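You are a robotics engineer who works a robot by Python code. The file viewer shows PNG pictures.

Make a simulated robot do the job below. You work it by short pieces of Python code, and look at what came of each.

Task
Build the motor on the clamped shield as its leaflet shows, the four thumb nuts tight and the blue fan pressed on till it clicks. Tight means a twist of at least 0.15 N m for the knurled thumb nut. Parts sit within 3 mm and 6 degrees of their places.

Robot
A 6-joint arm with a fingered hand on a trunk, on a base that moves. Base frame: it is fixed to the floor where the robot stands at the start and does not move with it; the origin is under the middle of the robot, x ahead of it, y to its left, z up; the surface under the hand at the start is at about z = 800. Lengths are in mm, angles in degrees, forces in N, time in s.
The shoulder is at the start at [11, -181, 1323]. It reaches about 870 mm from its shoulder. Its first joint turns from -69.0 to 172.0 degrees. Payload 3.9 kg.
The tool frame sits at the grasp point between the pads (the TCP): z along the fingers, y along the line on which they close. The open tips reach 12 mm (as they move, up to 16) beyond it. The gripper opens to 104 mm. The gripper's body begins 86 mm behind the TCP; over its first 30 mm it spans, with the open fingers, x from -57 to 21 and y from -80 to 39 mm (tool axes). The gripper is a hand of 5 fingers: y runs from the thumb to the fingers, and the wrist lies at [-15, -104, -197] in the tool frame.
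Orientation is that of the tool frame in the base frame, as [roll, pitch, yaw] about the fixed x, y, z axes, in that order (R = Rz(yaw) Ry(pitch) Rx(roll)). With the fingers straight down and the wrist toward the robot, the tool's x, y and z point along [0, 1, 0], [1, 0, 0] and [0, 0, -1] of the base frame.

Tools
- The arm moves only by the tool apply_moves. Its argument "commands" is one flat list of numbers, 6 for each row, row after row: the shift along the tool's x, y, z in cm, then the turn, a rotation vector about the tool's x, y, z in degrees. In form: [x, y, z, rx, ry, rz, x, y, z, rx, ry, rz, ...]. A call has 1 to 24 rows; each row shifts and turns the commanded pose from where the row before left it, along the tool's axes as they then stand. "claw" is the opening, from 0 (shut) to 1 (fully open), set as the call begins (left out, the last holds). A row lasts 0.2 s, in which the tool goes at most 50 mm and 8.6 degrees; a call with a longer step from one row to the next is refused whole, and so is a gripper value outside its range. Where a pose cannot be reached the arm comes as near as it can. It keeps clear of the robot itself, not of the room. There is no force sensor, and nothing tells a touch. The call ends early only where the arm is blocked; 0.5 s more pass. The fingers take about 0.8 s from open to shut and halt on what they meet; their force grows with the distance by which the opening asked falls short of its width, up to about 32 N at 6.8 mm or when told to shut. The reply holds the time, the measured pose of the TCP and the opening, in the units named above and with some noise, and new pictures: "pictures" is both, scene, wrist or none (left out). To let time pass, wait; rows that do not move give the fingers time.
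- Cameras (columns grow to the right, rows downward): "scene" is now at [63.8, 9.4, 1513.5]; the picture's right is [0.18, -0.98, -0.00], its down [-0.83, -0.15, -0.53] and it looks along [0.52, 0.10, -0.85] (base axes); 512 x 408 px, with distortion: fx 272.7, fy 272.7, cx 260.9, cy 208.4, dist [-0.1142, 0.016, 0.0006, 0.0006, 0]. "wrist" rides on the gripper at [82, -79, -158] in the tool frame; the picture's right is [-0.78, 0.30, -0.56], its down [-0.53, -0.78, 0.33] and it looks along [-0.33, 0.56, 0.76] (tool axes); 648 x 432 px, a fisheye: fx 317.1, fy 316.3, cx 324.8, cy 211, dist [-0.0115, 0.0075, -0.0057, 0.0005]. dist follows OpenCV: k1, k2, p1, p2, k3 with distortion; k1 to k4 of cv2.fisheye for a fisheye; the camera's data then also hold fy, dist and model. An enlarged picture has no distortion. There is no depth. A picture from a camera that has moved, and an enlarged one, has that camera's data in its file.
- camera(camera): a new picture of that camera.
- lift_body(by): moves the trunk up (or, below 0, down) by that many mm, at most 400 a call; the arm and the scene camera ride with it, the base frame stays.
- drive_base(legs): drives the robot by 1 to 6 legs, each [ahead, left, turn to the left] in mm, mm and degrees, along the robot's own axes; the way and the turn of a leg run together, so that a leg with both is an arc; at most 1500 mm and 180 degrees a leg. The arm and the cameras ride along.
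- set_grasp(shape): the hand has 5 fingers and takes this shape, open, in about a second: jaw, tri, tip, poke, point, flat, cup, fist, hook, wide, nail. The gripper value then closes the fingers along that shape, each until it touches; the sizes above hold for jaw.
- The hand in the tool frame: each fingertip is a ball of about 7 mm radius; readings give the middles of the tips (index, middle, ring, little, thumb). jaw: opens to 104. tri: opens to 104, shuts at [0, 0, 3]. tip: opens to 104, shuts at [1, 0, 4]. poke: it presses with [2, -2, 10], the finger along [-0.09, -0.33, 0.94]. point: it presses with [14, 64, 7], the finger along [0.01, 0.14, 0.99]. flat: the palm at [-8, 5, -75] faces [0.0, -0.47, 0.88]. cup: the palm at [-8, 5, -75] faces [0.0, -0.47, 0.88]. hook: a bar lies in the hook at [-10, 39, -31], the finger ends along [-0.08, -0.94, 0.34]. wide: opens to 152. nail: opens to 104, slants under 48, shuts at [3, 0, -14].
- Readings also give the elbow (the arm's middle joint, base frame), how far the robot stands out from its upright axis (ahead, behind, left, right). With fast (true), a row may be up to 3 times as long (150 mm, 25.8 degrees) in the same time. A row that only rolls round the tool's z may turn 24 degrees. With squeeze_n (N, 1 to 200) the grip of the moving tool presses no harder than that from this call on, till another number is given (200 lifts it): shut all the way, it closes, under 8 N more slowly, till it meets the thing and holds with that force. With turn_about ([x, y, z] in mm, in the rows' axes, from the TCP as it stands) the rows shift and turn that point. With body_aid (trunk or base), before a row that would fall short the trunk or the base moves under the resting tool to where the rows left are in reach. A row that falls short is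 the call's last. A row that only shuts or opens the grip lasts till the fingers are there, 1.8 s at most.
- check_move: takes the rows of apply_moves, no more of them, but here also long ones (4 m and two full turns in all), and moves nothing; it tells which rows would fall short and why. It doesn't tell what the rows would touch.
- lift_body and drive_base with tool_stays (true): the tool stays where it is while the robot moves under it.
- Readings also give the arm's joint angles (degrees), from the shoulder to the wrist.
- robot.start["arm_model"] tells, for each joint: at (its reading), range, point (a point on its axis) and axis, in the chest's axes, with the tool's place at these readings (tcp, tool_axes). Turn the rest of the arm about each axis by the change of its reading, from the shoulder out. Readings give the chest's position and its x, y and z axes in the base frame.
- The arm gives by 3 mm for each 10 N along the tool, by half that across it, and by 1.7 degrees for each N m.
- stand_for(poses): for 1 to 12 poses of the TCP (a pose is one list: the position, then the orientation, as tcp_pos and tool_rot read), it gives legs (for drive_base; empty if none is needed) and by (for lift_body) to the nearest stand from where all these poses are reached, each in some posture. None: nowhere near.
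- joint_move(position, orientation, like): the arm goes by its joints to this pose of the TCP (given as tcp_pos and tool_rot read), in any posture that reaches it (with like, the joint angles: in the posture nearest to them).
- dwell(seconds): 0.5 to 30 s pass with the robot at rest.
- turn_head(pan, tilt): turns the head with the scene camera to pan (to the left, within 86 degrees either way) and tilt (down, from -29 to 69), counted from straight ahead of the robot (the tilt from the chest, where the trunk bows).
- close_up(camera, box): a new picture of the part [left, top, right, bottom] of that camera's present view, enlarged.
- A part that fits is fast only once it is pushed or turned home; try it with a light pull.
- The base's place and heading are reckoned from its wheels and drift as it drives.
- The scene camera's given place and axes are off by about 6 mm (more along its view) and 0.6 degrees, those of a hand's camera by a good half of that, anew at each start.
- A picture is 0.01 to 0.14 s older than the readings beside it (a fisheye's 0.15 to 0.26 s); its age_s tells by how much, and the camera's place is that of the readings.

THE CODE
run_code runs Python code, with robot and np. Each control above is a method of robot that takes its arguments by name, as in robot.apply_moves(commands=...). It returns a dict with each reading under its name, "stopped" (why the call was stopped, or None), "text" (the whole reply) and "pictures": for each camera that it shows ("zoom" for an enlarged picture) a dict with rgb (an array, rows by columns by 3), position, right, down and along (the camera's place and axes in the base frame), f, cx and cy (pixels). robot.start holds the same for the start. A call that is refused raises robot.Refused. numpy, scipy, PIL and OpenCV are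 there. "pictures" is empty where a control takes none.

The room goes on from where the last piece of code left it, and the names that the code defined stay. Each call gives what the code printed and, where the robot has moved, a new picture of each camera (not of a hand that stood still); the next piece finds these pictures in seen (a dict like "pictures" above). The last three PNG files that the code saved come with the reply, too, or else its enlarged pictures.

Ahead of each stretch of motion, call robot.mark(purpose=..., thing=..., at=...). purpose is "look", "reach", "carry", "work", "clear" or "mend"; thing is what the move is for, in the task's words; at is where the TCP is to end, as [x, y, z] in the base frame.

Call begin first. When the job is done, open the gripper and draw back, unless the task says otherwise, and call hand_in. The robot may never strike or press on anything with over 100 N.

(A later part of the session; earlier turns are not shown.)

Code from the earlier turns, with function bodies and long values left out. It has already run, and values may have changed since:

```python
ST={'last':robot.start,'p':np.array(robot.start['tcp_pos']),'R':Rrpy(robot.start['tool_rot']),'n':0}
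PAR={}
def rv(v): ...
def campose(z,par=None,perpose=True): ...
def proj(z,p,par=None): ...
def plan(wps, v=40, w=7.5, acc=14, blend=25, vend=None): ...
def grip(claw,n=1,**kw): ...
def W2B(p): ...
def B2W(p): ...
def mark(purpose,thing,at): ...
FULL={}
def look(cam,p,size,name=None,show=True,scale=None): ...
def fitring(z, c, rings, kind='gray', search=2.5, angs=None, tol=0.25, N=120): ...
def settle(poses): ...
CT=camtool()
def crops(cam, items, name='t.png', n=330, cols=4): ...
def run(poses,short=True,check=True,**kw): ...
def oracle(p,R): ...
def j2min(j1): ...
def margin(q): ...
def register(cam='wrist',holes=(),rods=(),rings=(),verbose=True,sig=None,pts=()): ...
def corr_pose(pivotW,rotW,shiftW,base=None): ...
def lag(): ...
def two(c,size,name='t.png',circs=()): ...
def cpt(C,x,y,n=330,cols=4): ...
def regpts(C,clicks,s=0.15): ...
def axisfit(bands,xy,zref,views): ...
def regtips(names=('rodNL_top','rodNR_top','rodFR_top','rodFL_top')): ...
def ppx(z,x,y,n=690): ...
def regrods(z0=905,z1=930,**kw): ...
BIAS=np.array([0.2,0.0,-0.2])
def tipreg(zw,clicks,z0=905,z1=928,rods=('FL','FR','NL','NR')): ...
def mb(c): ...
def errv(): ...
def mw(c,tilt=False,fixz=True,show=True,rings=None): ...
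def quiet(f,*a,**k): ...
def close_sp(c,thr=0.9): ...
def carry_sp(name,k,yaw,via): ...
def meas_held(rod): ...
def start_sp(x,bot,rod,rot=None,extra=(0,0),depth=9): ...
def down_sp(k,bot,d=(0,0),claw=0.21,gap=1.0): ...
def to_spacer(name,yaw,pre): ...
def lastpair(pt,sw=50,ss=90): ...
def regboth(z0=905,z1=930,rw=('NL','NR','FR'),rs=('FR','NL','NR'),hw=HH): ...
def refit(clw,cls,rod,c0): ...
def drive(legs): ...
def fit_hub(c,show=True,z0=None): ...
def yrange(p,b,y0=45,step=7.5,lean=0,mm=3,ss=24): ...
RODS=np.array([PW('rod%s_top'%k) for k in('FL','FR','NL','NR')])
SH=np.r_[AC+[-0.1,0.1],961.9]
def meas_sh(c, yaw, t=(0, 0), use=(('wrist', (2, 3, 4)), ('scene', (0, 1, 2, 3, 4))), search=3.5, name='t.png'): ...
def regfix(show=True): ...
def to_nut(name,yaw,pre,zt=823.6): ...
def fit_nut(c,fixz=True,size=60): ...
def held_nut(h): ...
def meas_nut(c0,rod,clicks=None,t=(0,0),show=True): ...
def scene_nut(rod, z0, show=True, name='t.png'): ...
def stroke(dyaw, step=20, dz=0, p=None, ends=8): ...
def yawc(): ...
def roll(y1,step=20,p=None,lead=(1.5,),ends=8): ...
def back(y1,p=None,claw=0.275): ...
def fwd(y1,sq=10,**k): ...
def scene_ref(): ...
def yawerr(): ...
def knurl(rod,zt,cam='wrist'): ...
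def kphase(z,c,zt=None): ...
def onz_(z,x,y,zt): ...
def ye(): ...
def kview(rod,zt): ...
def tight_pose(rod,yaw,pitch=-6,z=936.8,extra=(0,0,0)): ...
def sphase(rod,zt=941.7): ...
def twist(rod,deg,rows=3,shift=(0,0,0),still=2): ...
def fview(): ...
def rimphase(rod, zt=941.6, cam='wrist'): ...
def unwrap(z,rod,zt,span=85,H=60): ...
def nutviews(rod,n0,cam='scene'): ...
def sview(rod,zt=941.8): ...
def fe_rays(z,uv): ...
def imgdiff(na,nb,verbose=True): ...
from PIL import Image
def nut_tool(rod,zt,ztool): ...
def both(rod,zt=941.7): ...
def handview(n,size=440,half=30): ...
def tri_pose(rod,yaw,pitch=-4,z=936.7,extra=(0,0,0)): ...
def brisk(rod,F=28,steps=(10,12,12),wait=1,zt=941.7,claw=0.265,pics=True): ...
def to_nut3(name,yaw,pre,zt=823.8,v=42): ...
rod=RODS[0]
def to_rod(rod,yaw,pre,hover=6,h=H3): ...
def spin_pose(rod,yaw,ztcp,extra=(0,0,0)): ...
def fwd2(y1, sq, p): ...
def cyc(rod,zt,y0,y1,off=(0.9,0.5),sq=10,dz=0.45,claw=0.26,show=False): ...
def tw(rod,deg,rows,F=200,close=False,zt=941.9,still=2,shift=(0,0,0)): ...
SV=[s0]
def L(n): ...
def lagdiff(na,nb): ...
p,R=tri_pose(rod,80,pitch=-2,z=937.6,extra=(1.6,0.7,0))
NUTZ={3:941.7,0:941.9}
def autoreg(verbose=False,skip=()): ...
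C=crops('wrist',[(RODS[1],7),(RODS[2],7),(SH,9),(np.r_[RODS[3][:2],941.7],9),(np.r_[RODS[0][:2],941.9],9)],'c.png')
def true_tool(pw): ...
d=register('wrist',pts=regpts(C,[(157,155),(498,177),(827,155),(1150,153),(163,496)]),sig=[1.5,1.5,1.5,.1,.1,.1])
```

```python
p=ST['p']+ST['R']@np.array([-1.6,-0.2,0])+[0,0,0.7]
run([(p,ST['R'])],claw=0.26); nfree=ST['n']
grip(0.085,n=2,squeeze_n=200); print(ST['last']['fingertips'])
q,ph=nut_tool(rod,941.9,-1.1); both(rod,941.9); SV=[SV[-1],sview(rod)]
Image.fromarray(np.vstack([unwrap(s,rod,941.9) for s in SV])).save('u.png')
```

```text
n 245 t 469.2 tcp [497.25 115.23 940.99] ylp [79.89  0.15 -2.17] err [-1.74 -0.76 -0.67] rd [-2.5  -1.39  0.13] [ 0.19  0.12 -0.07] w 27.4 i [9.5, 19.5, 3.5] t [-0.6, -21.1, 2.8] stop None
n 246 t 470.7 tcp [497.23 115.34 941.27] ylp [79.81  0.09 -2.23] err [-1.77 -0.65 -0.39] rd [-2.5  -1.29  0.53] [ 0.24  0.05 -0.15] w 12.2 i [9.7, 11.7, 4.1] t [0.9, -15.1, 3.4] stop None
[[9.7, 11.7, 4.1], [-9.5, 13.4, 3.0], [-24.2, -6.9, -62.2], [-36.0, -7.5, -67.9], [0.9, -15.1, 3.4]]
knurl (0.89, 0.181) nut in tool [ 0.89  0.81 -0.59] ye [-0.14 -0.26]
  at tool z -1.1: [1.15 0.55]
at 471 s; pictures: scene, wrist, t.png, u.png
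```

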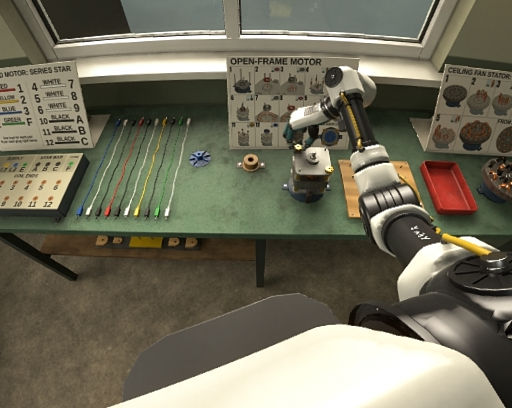

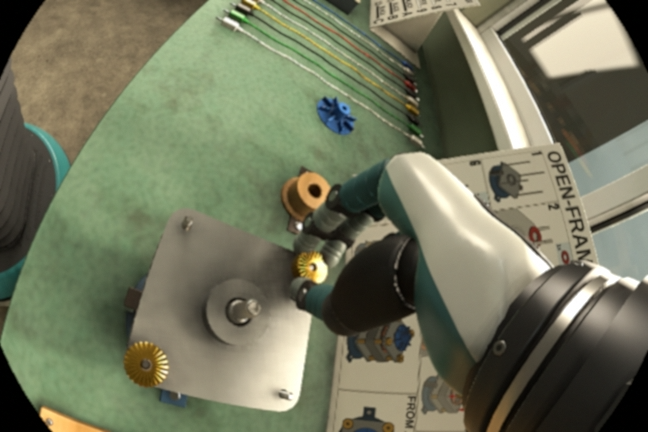

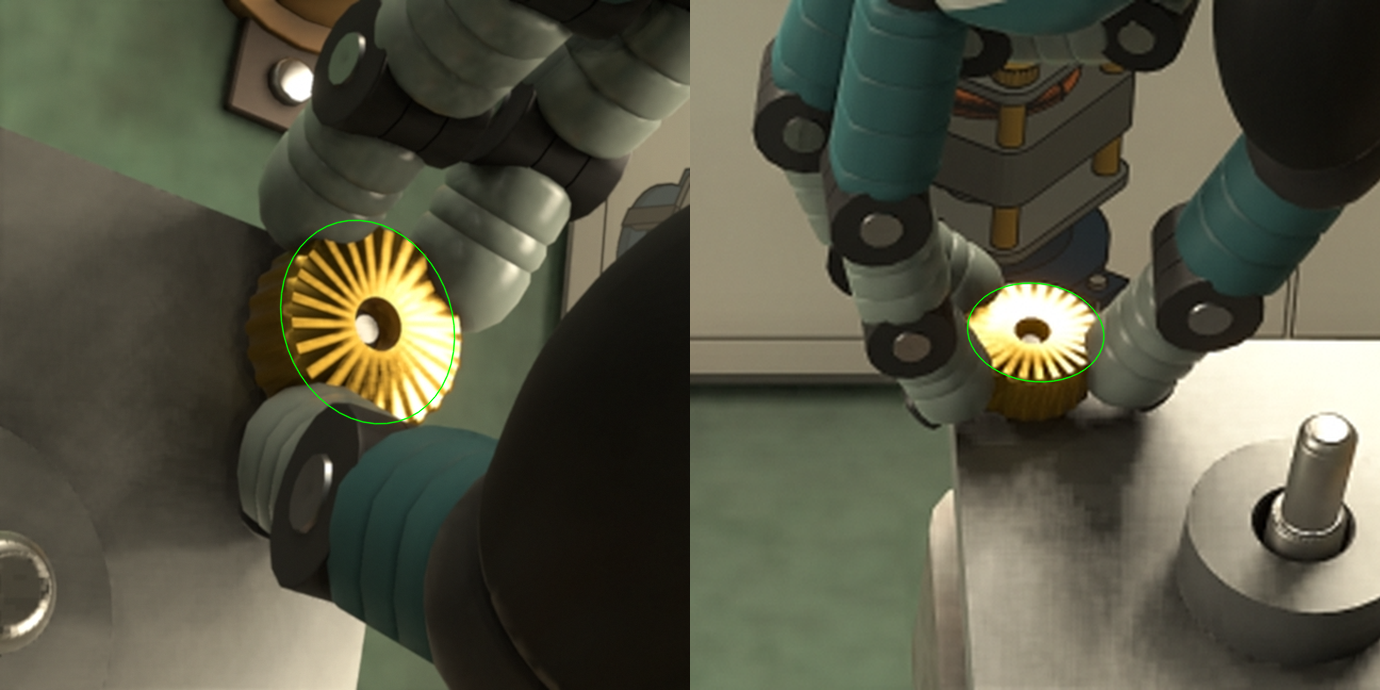

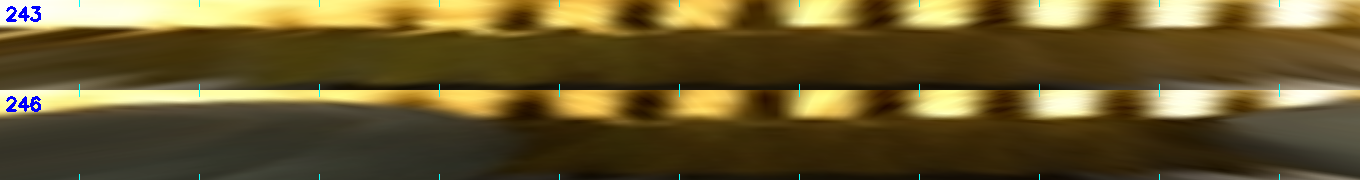

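```python
def tw(rod,deg,rows,claw=0.085,close=False,zt=941.9,still=2,shift=(0,0,0),show=True):
    ps=([(ST['p'],ST['R'])] if close else [])+twist(rod,deg,rows=rows,shift=shift,still=still)
    run(ps,claw=claw,squeeze_n=200); print('   tips',[ST['last']['fingertips'][i] for i in(0,1,4)])
    nut_tool(rod,zt,-1.1); SV.append(sview(rod))
    if show: both(rod,zt); Image.fromarray(np.vstack([unwrap(s,rod,zt) for s in SV[-5:]])).save('u.png')
tw(rod,11,2)
```

```text
n 247 t 471.8 tcp [495.91 115.4  941.25] ylp [69.05  0.49 -1.98] err [-2.75 -0.38 -0.42] rd [-2.36  0.42  0.93] [0.16 0.46 0.1 ] w 12.4 i [9.2, 11.6, 4.2] t [-1.3, -15.6, 2.7] stop None
   tips [[9.2, 11.6, 4.2], [-9.1, 12.8, 4.5], [-1.3, -15.6, 2.7]]
knurl (-4.0, 0.149) nut in tool [ 0.12  1.02 -0.62] ye [ 0.1  -0.06]
  at tool z -1.1: [0.37 0.77]
at 472 s; pictures: scene, wrist, t.png, u.png
```

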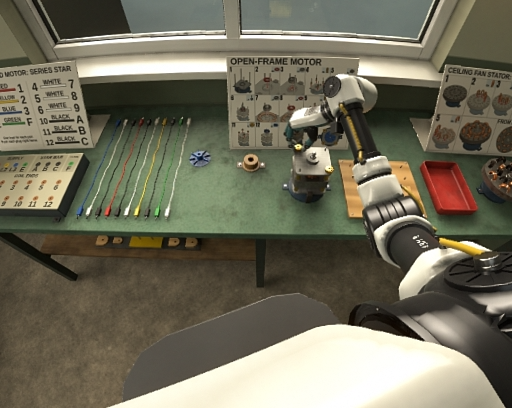

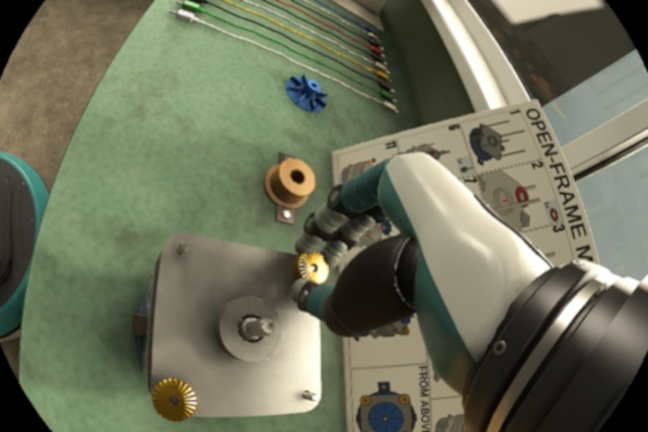

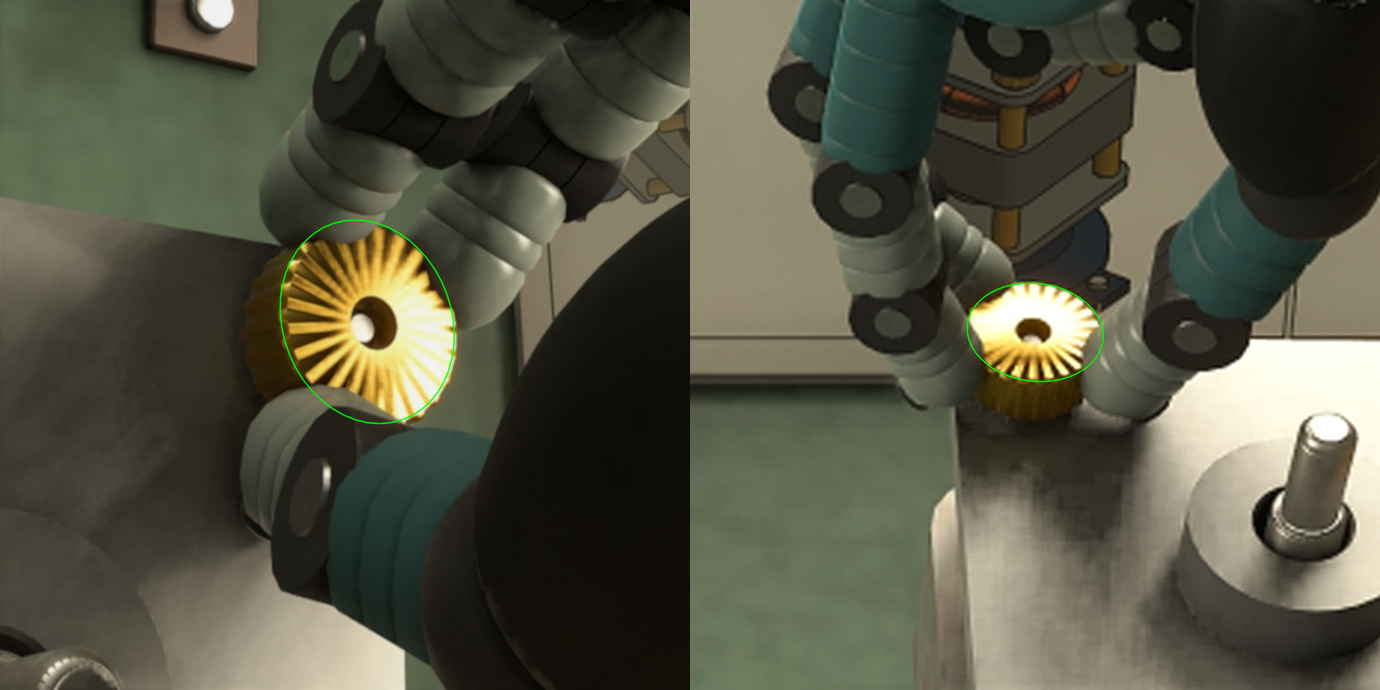

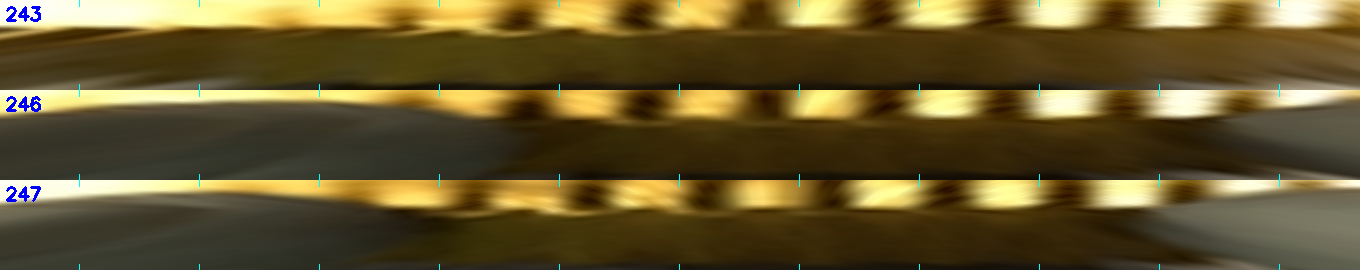

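```python
tw(rod,11,2,shift=(-0.4,0,0))
```

```text
n 248 t 472.7 tcp [494.98 116.62 942.12] ylp [57.78  0.41 -2.23] err [-3.88  1.06  0.45] rd [-2.36  0.34  1.03] [ 0.41  0.23 -0.18] w 11.8 i [11.1, 12.0, 3.2] t [-1.3, -15.6, 2.7] stop None
   tips [[11.1, 12.0, 3.2], [-7.6, 13.8, 4.7], [-1.3, -15.6, 2.7]]
knurl (4.01, 0.123) nut in tool [0.14 1.35 0.27] ye [-0.18 -0.16]
  at tool z -1.1: [0.85 0.66]
at 473 s; pictures: scene, wrist, t.png, u.png
```

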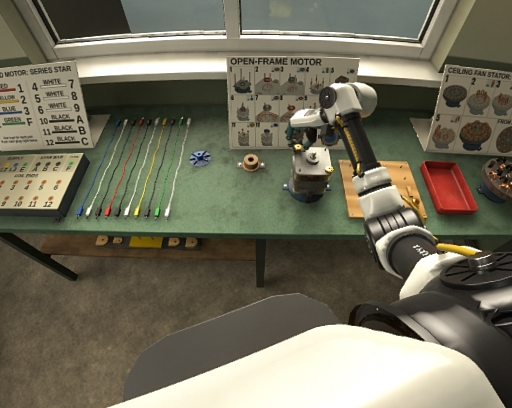

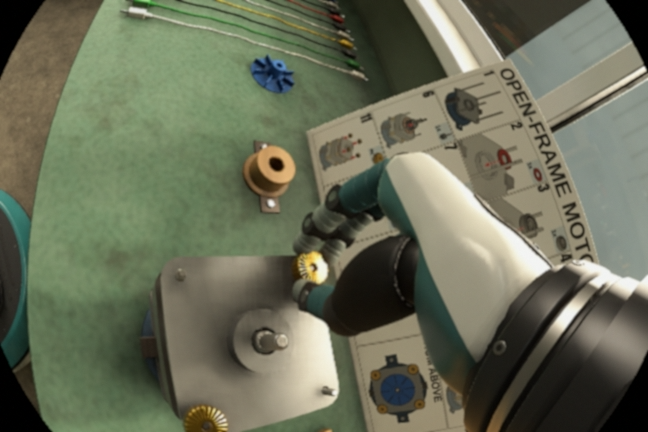

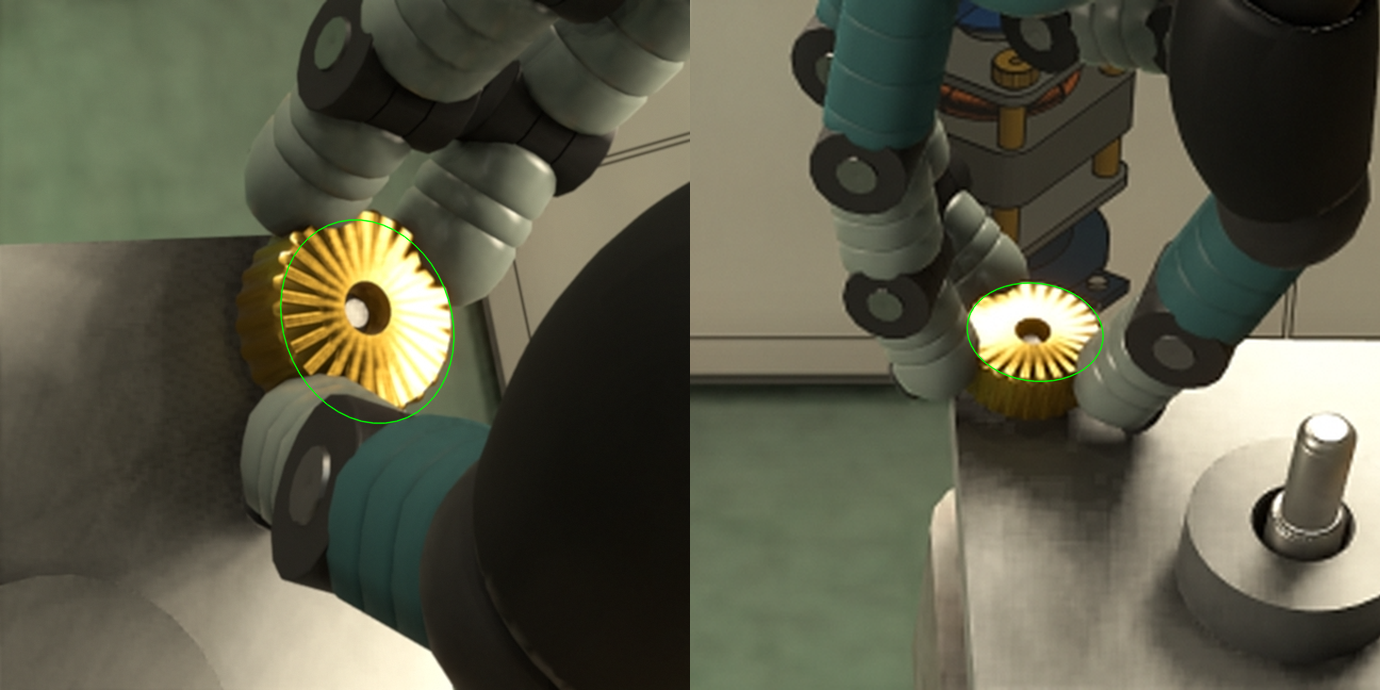

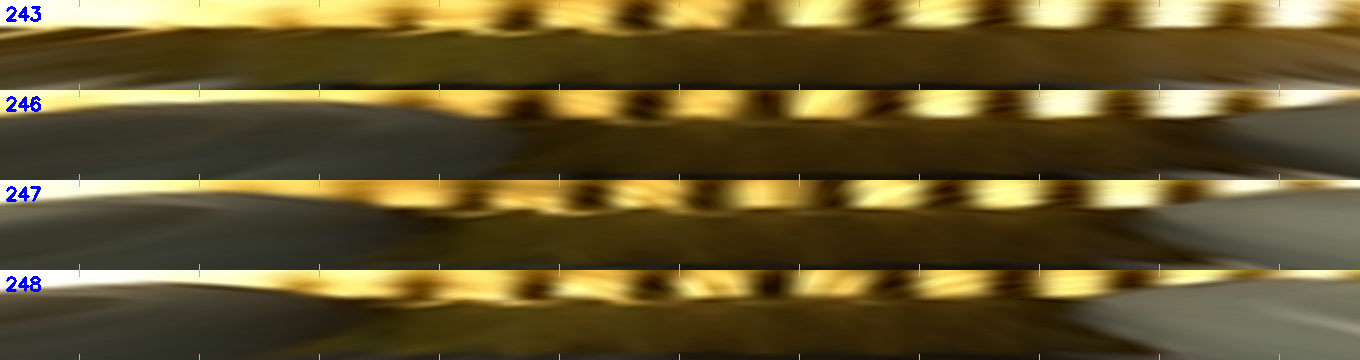

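```python
tw(rod,11,2)
```

```text
n 249 t 473.6 tcp [496.73 115.73 942.19] ylp [46.67  0.36 -2.02] err [-2.05  0.18  0.53] rd [-2.08  0.16  1.13] [ 0.26  0.25 -0.29] w 11.9 i [11.1, 12.0, 3.2] t [0.5, -15.3, 3.1] stop None
   tips [[11.1, 12.0, 3.2], [-7.6, 13.8, 4.7], [0.5, -15.3, 3.1]]
knurl (5.96, 0.147) nut in tool [0.78 1.33 0.34] ye [-0.29 -0.46]
  at tool z -1.1: [1.52 0.6 ]
at 474 s; pictures: scene, wrist, t.png, u.png
```

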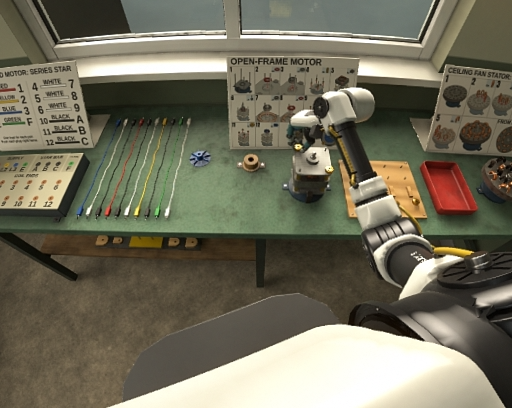

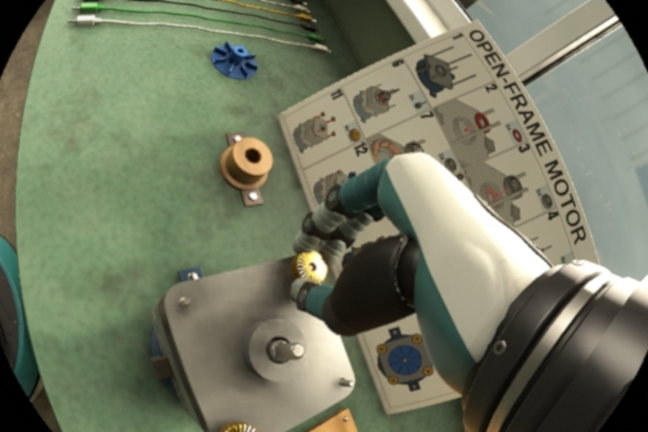

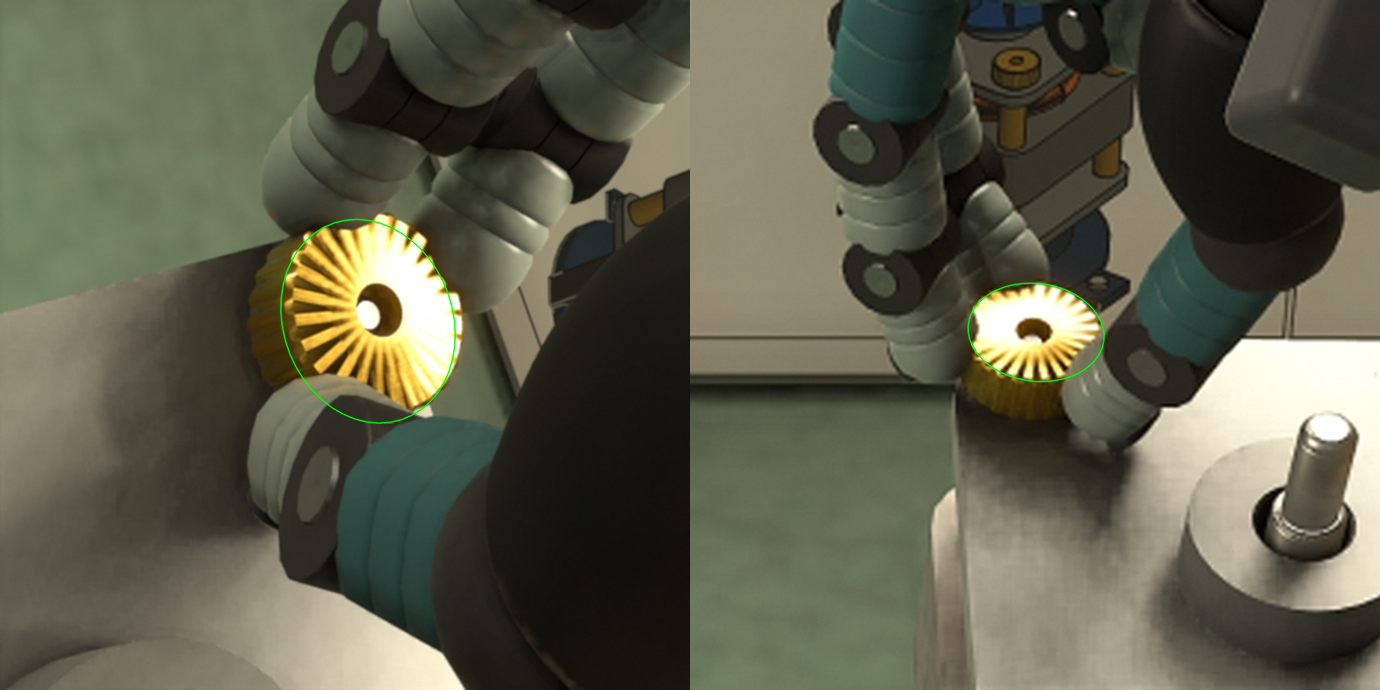

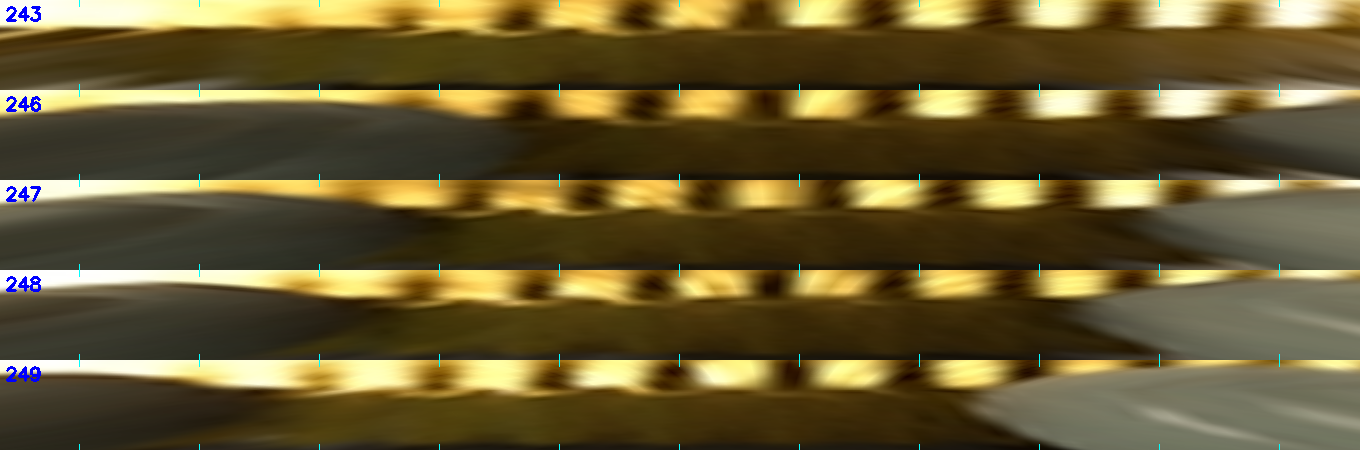

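```python
tw(rod,37,5,shift=(0.5,0,0))
```

```text
n 250 t 475.3 tcp [496.55 115.98 941.4 ] ylp [ 9.57 -0.02 -2.  ] err [-1.07  0.57 -0.27] rd [-1.52  0.39  1.23] [-0.02 -0.   -0.39] w 11.9 i [10.8, 12.5, 4.6] t [0.5, -15.3, 3.1] stop None
   tips [[10.8, 12.5, 4.6], [-9.3, 13.5, 4.0], [0.5, -15.3, 3.1]]
knurl (0.98, 0.157) nut in tool [ 1.43  1.02 -0.46] ye [-0.39 -0.56]
  at tool z -1.1: [1.76 0.7 ]
at 475 s; pictures: scene, wrist, t.png, u.png
```

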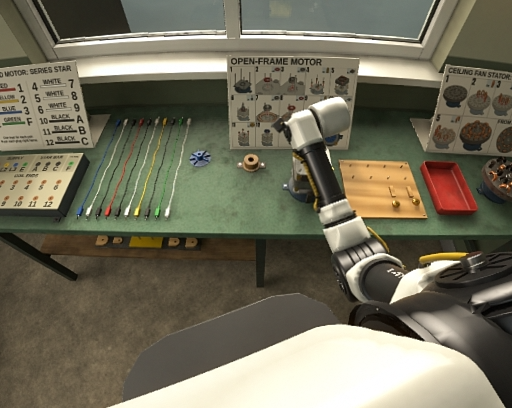

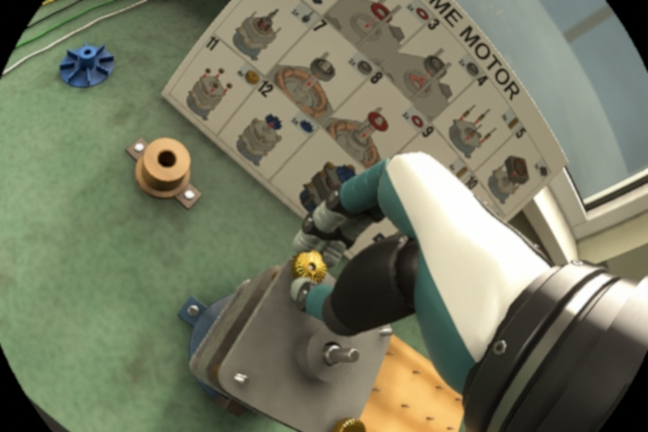

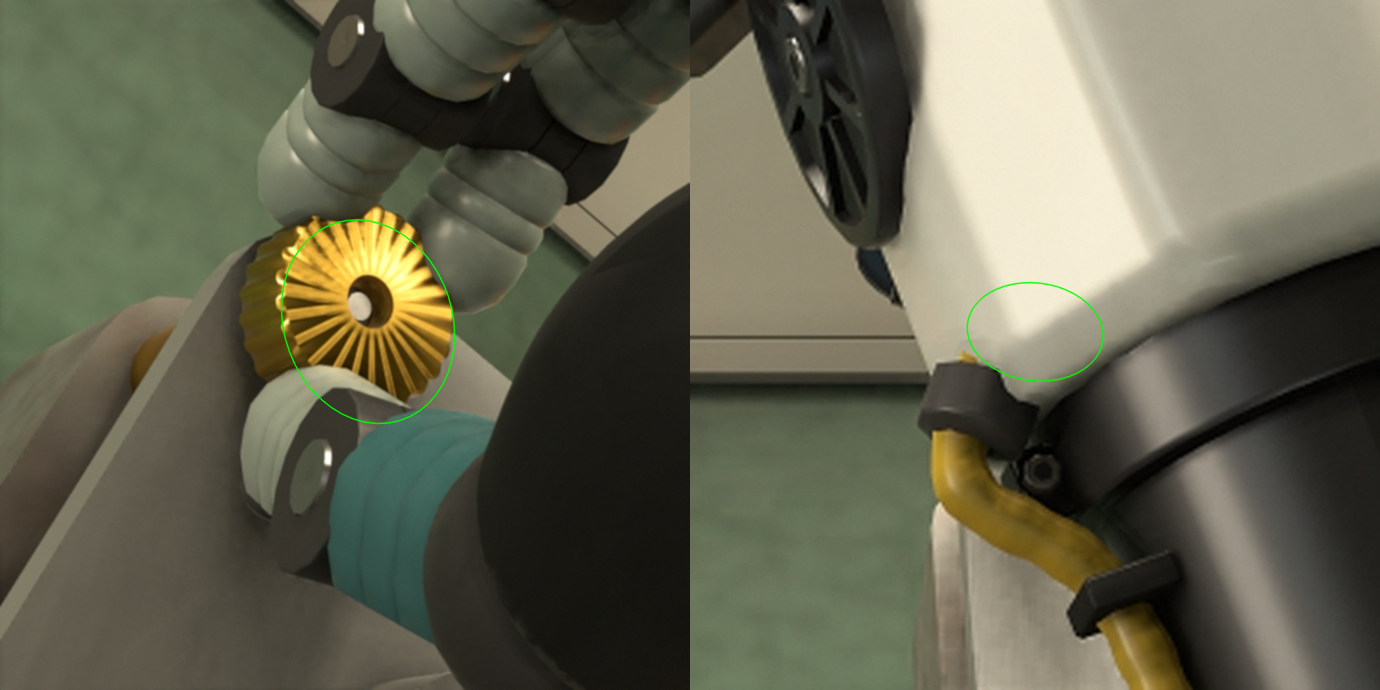

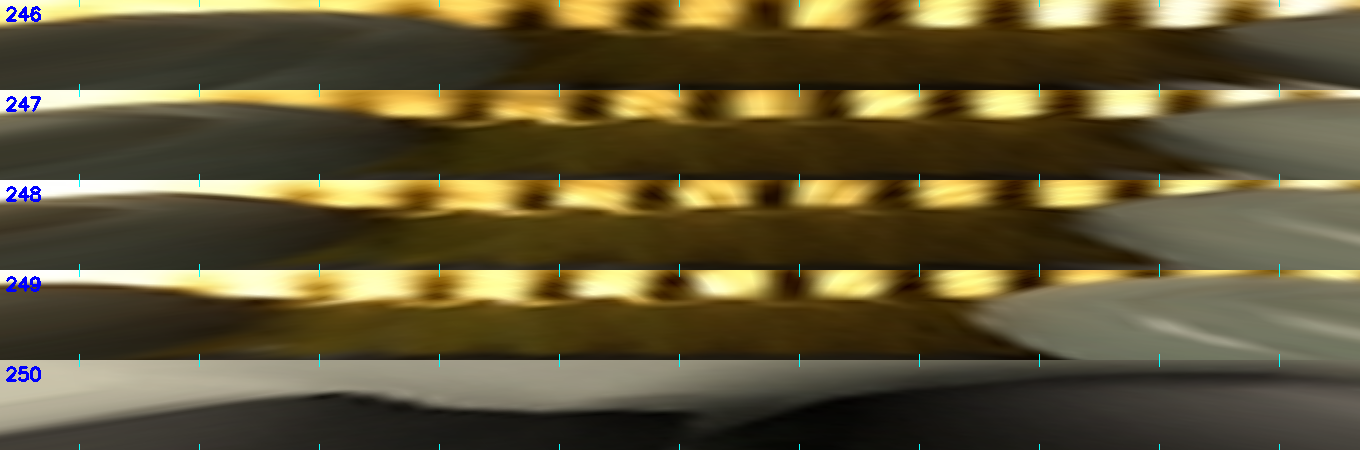

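```python
tw(rod,37,5,shift=(0.6,0,0))
```

```text
n 251 t 477.2 tcp [496.66 115.67 942.14] ylp [-27.05  -0.08  -2.37] err [-0.24 -0.05  0.47] rd [-1.9  -0.13  0.83] [-0.24 -0.29 -0.  ] w 12.2 i [9.0, 12.3, 4.1] t [-0.5, -16.3, 2.7] stop None
   tips [[9.0, 12.3, 4.1], [-8.7, 12.0, 3.0], [-0.5, -16.3, 2.7]]
knurl (-4.02, 0.084) nut in tool [1.02 0.59 0.26] ye [-0.    0.04]
  at tool z -1.1: [ 1.71 -0.09]
at 477 s; pictures: scene, wrist, t.png, u.png
```

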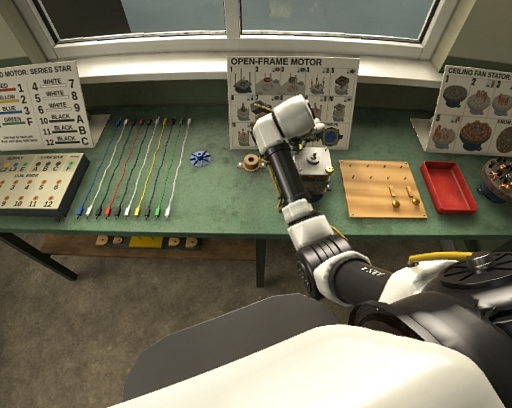

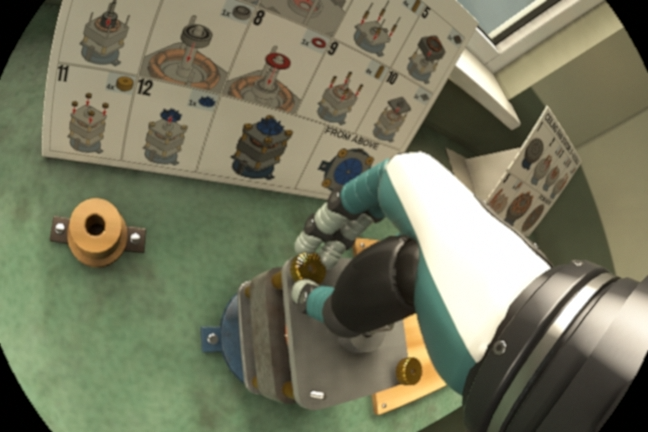

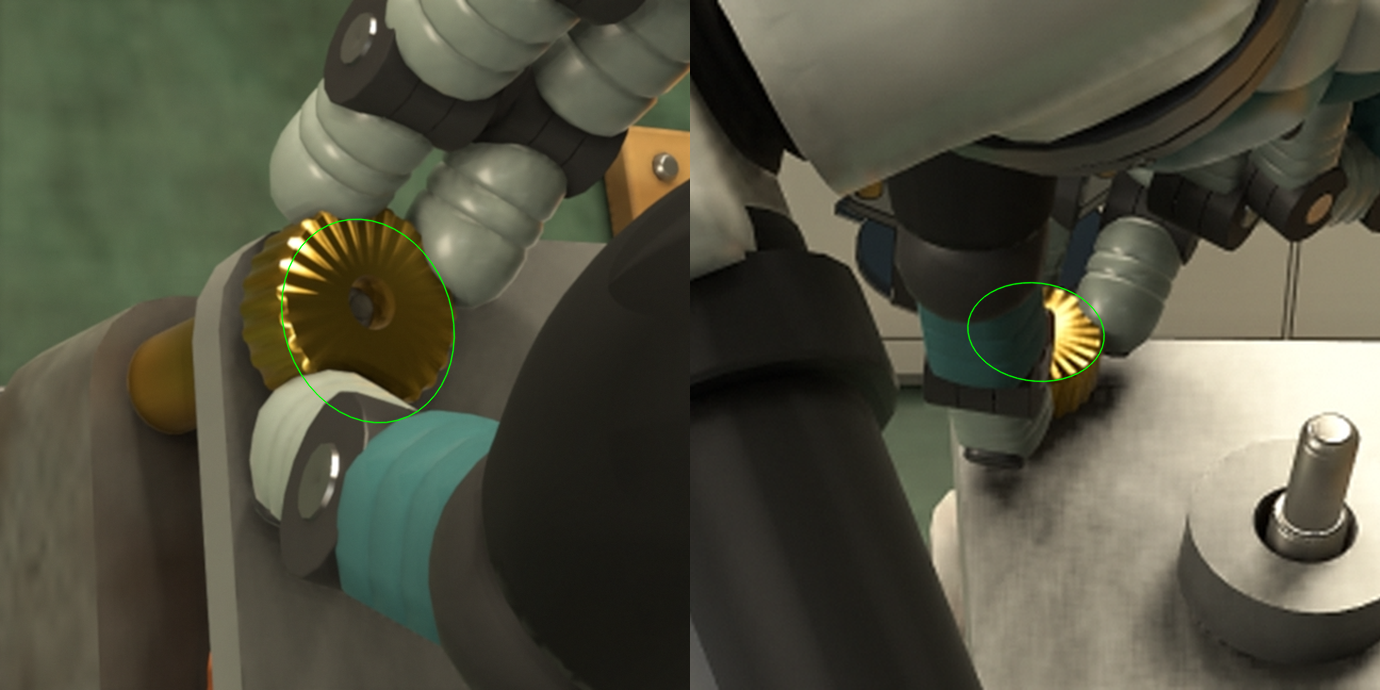

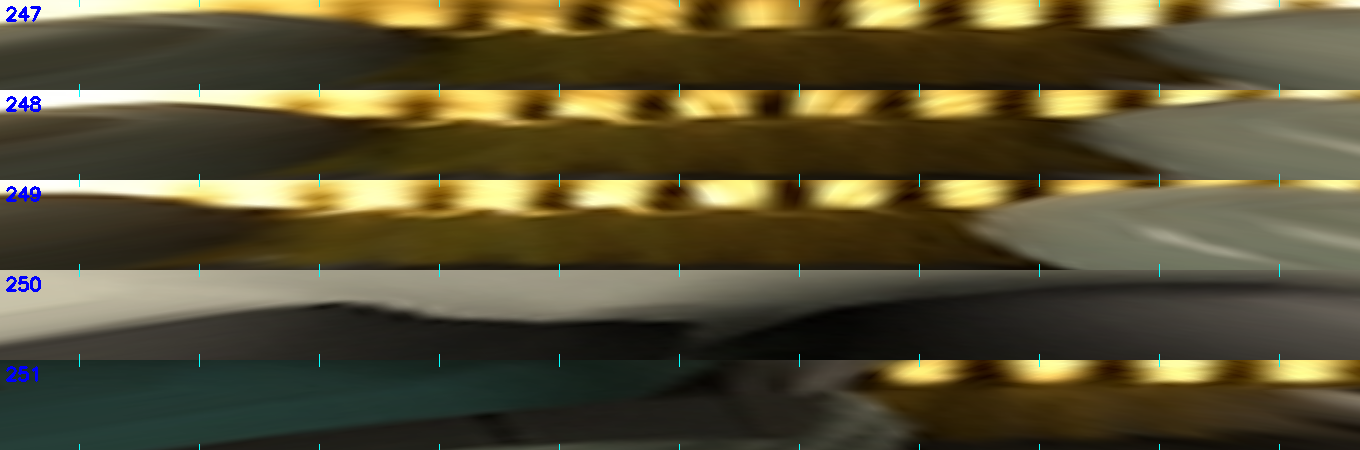

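```python
tw(rod,22,3,shift=(0.5,0,0))
```

```text
n 252 t 478.7 tcp [496.65 116.25 941.51] ylp [-49.21   0.29  -2.1 ] err [-0.07  0.09 -0.15] rd [-1.12 -0.16  0.63] [ 0.12 -0.28 -0.17] w 11.4 i [9.0, 12.3, 4.0] t [-0.5, -16.3, 2.7] stop None
   tips [[9.0, 12.3, 4.0], [-7.6, 13.8, 3.8], [-0.5, -16.3, 2.7]]
knurl (6.59, 0.047) nut in tool [ 2.38  0.35 -0.36] ye [-0.17 -0.06]
  at tool z -1.1: [ 2.75 -0.02]
at 479 s; pictures: scene, wrist, t.png, u.png
```

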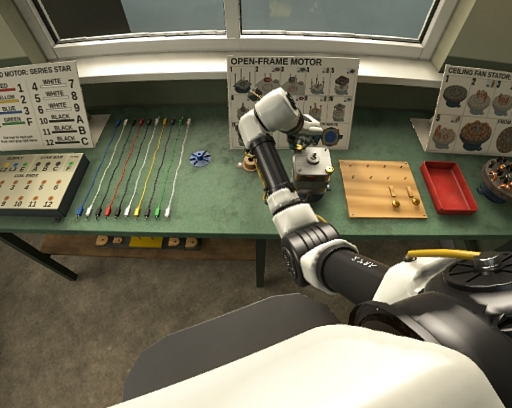

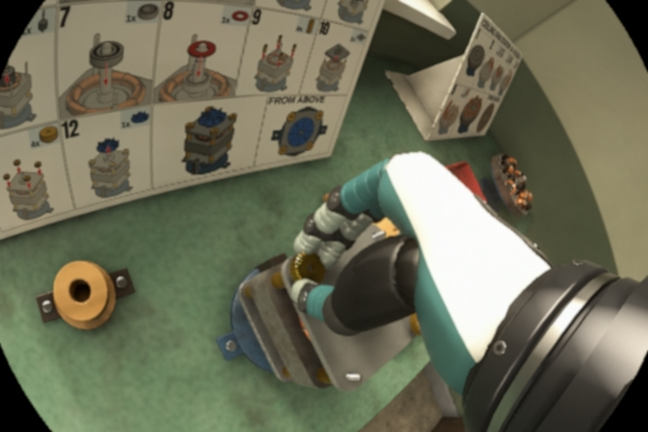

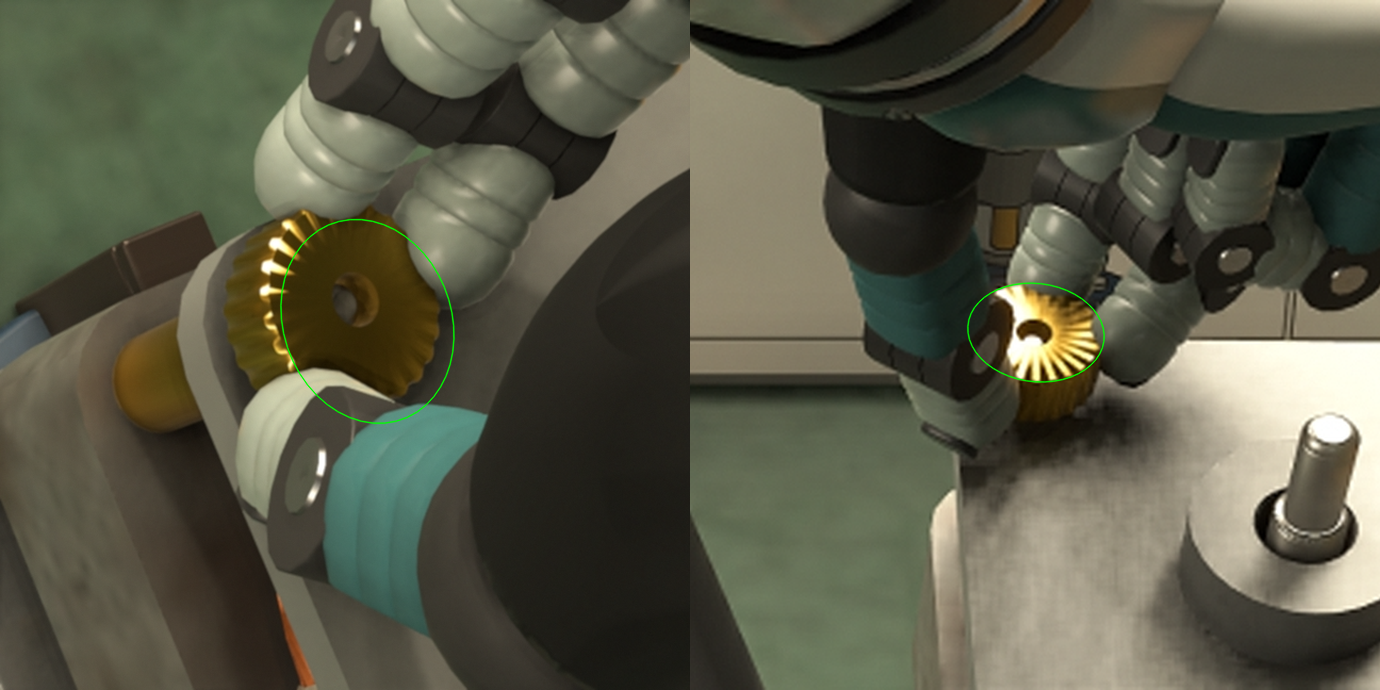

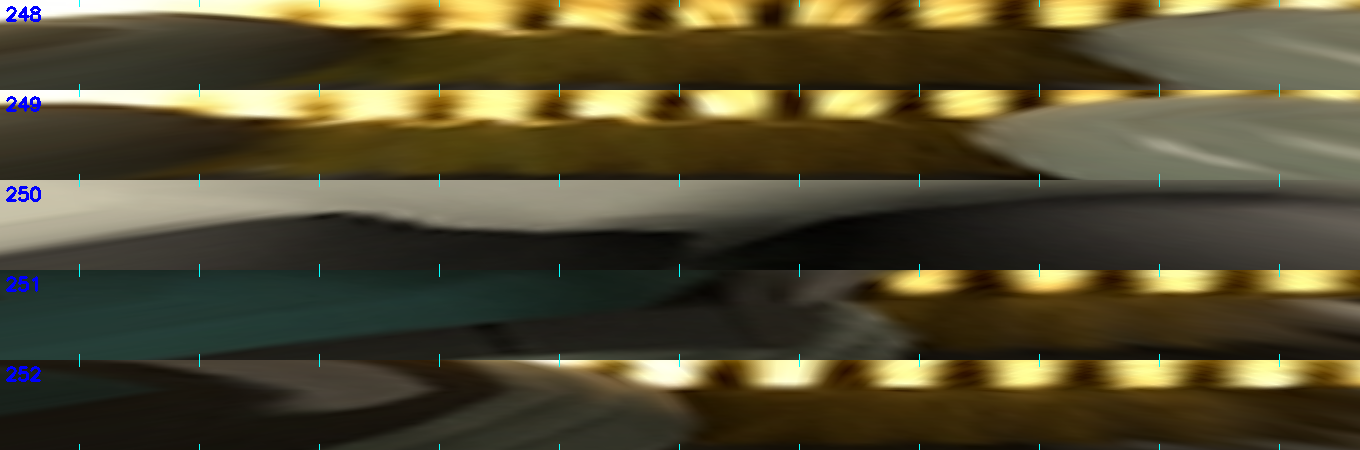

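```python
scene_nut(rod,941.7,show=False)
tw(rod,11,2,shift=(1.2,-0.3,0),zt=941.7); scene_nut(rod,941.7,show=False)
```

```text
nut top z 941.75 side 0.06 r 2.73 q 0.80
n 253 t 480.1 tcp [494.69 116.66 942.09] ylp [-60.09   0.14  -2.14] err [-2.63 -0.43  0.43] rd [-1.82 -1.19 -0.16] [-0.05 -0.19 -0.04] w 12.0 i [9.0, 12.3, 4.0] t [-0.5, -15.3, 3.0] stop None
   tips [[9.0, 12.3, 4.0], [-8.4, 12.7, 3.7], [-0.5, -15.3, 3.0]]
knurl (6.75, 0.039) nut in tool [1.92 0.34 0.41] ye [-0.04 -0.06]
  at tool z -1.1: [ 2.68 -0.41]
nut top z 941.72 side 0.07 r 2.72 q 0.80
at 480 s; pictures: scene, wrist, t.png, u.png
```

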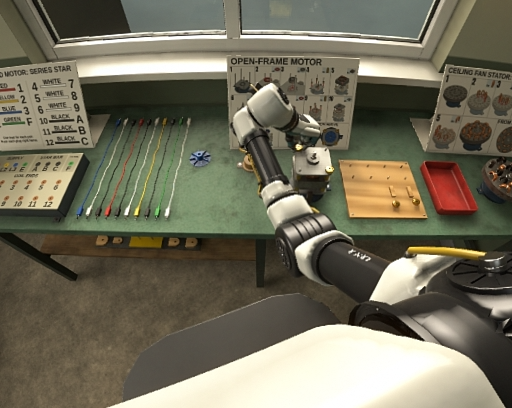

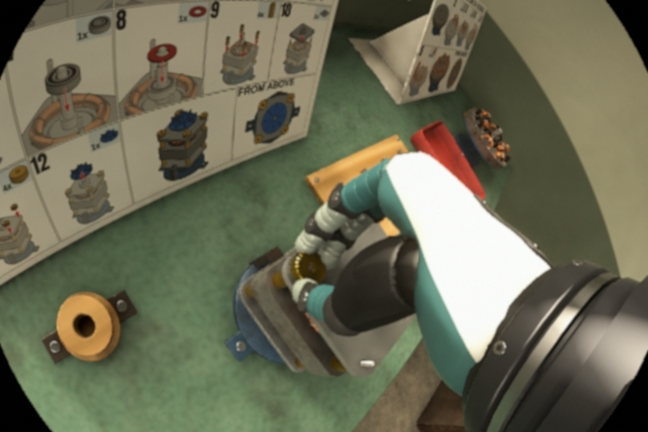

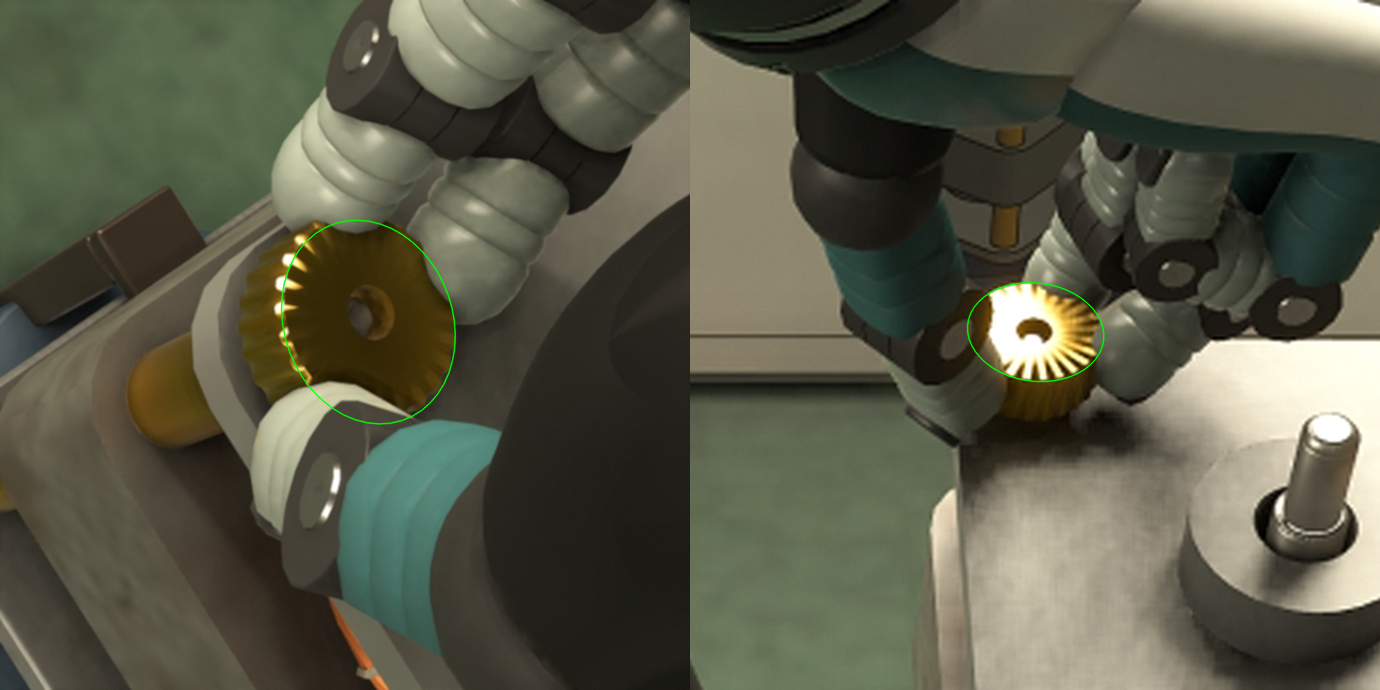

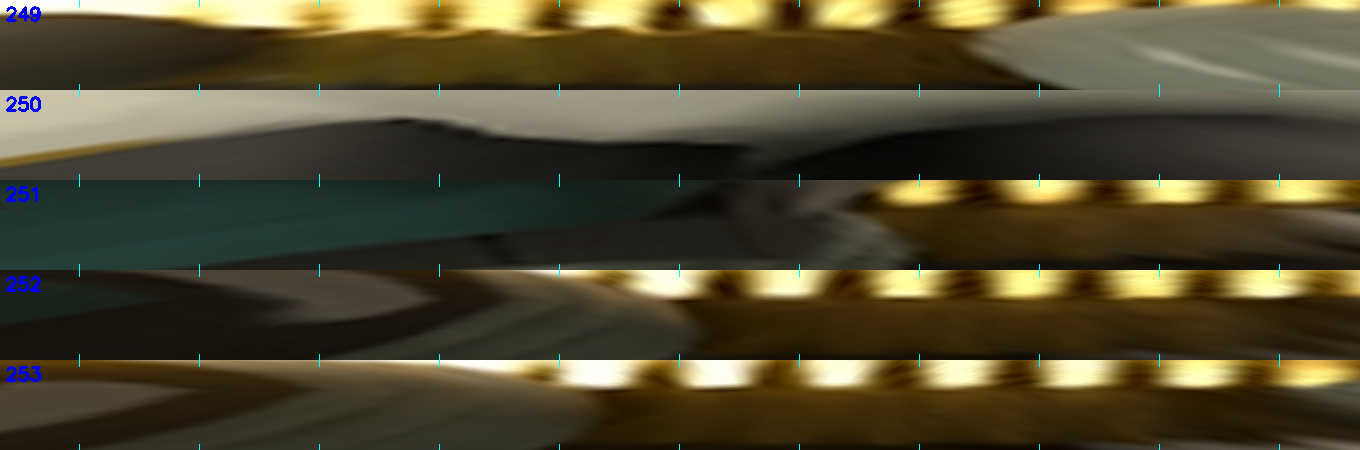

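```python
tw(rod,11,2,shift=(1.0,-0.3,0),zt=941.7); scene_nut(rod,941.7,show=False)
```

```text
n 254 t 481.4 tcp [497.01 117.27 941.69] ylp [-70.99  -0.03  -1.84] err [-0.96 -0.69  0.04] rd [-0.27 -2.15  0.35] [0.14 0.08 0.05] w 11.9 i [10.0, 10.6, 4.3] t [1.0, -15.2, 2.4] stop None
   tips [[10.0, 10.6, 4.3], [-8.0, 14.5, 4.0], [1.0, -15.2, 2.4]]
knurl (-7.31, 0.03) nut in tool [1.05 0.52 0.01] ye [0.05 0.04]
  at tool z -1.1: [ 1.62 -0.04]
nut top z 941.70 side 0.11 r 2.72 q 0.80
at 481 s; pictures: scene, wrist, t.png, u.png
```

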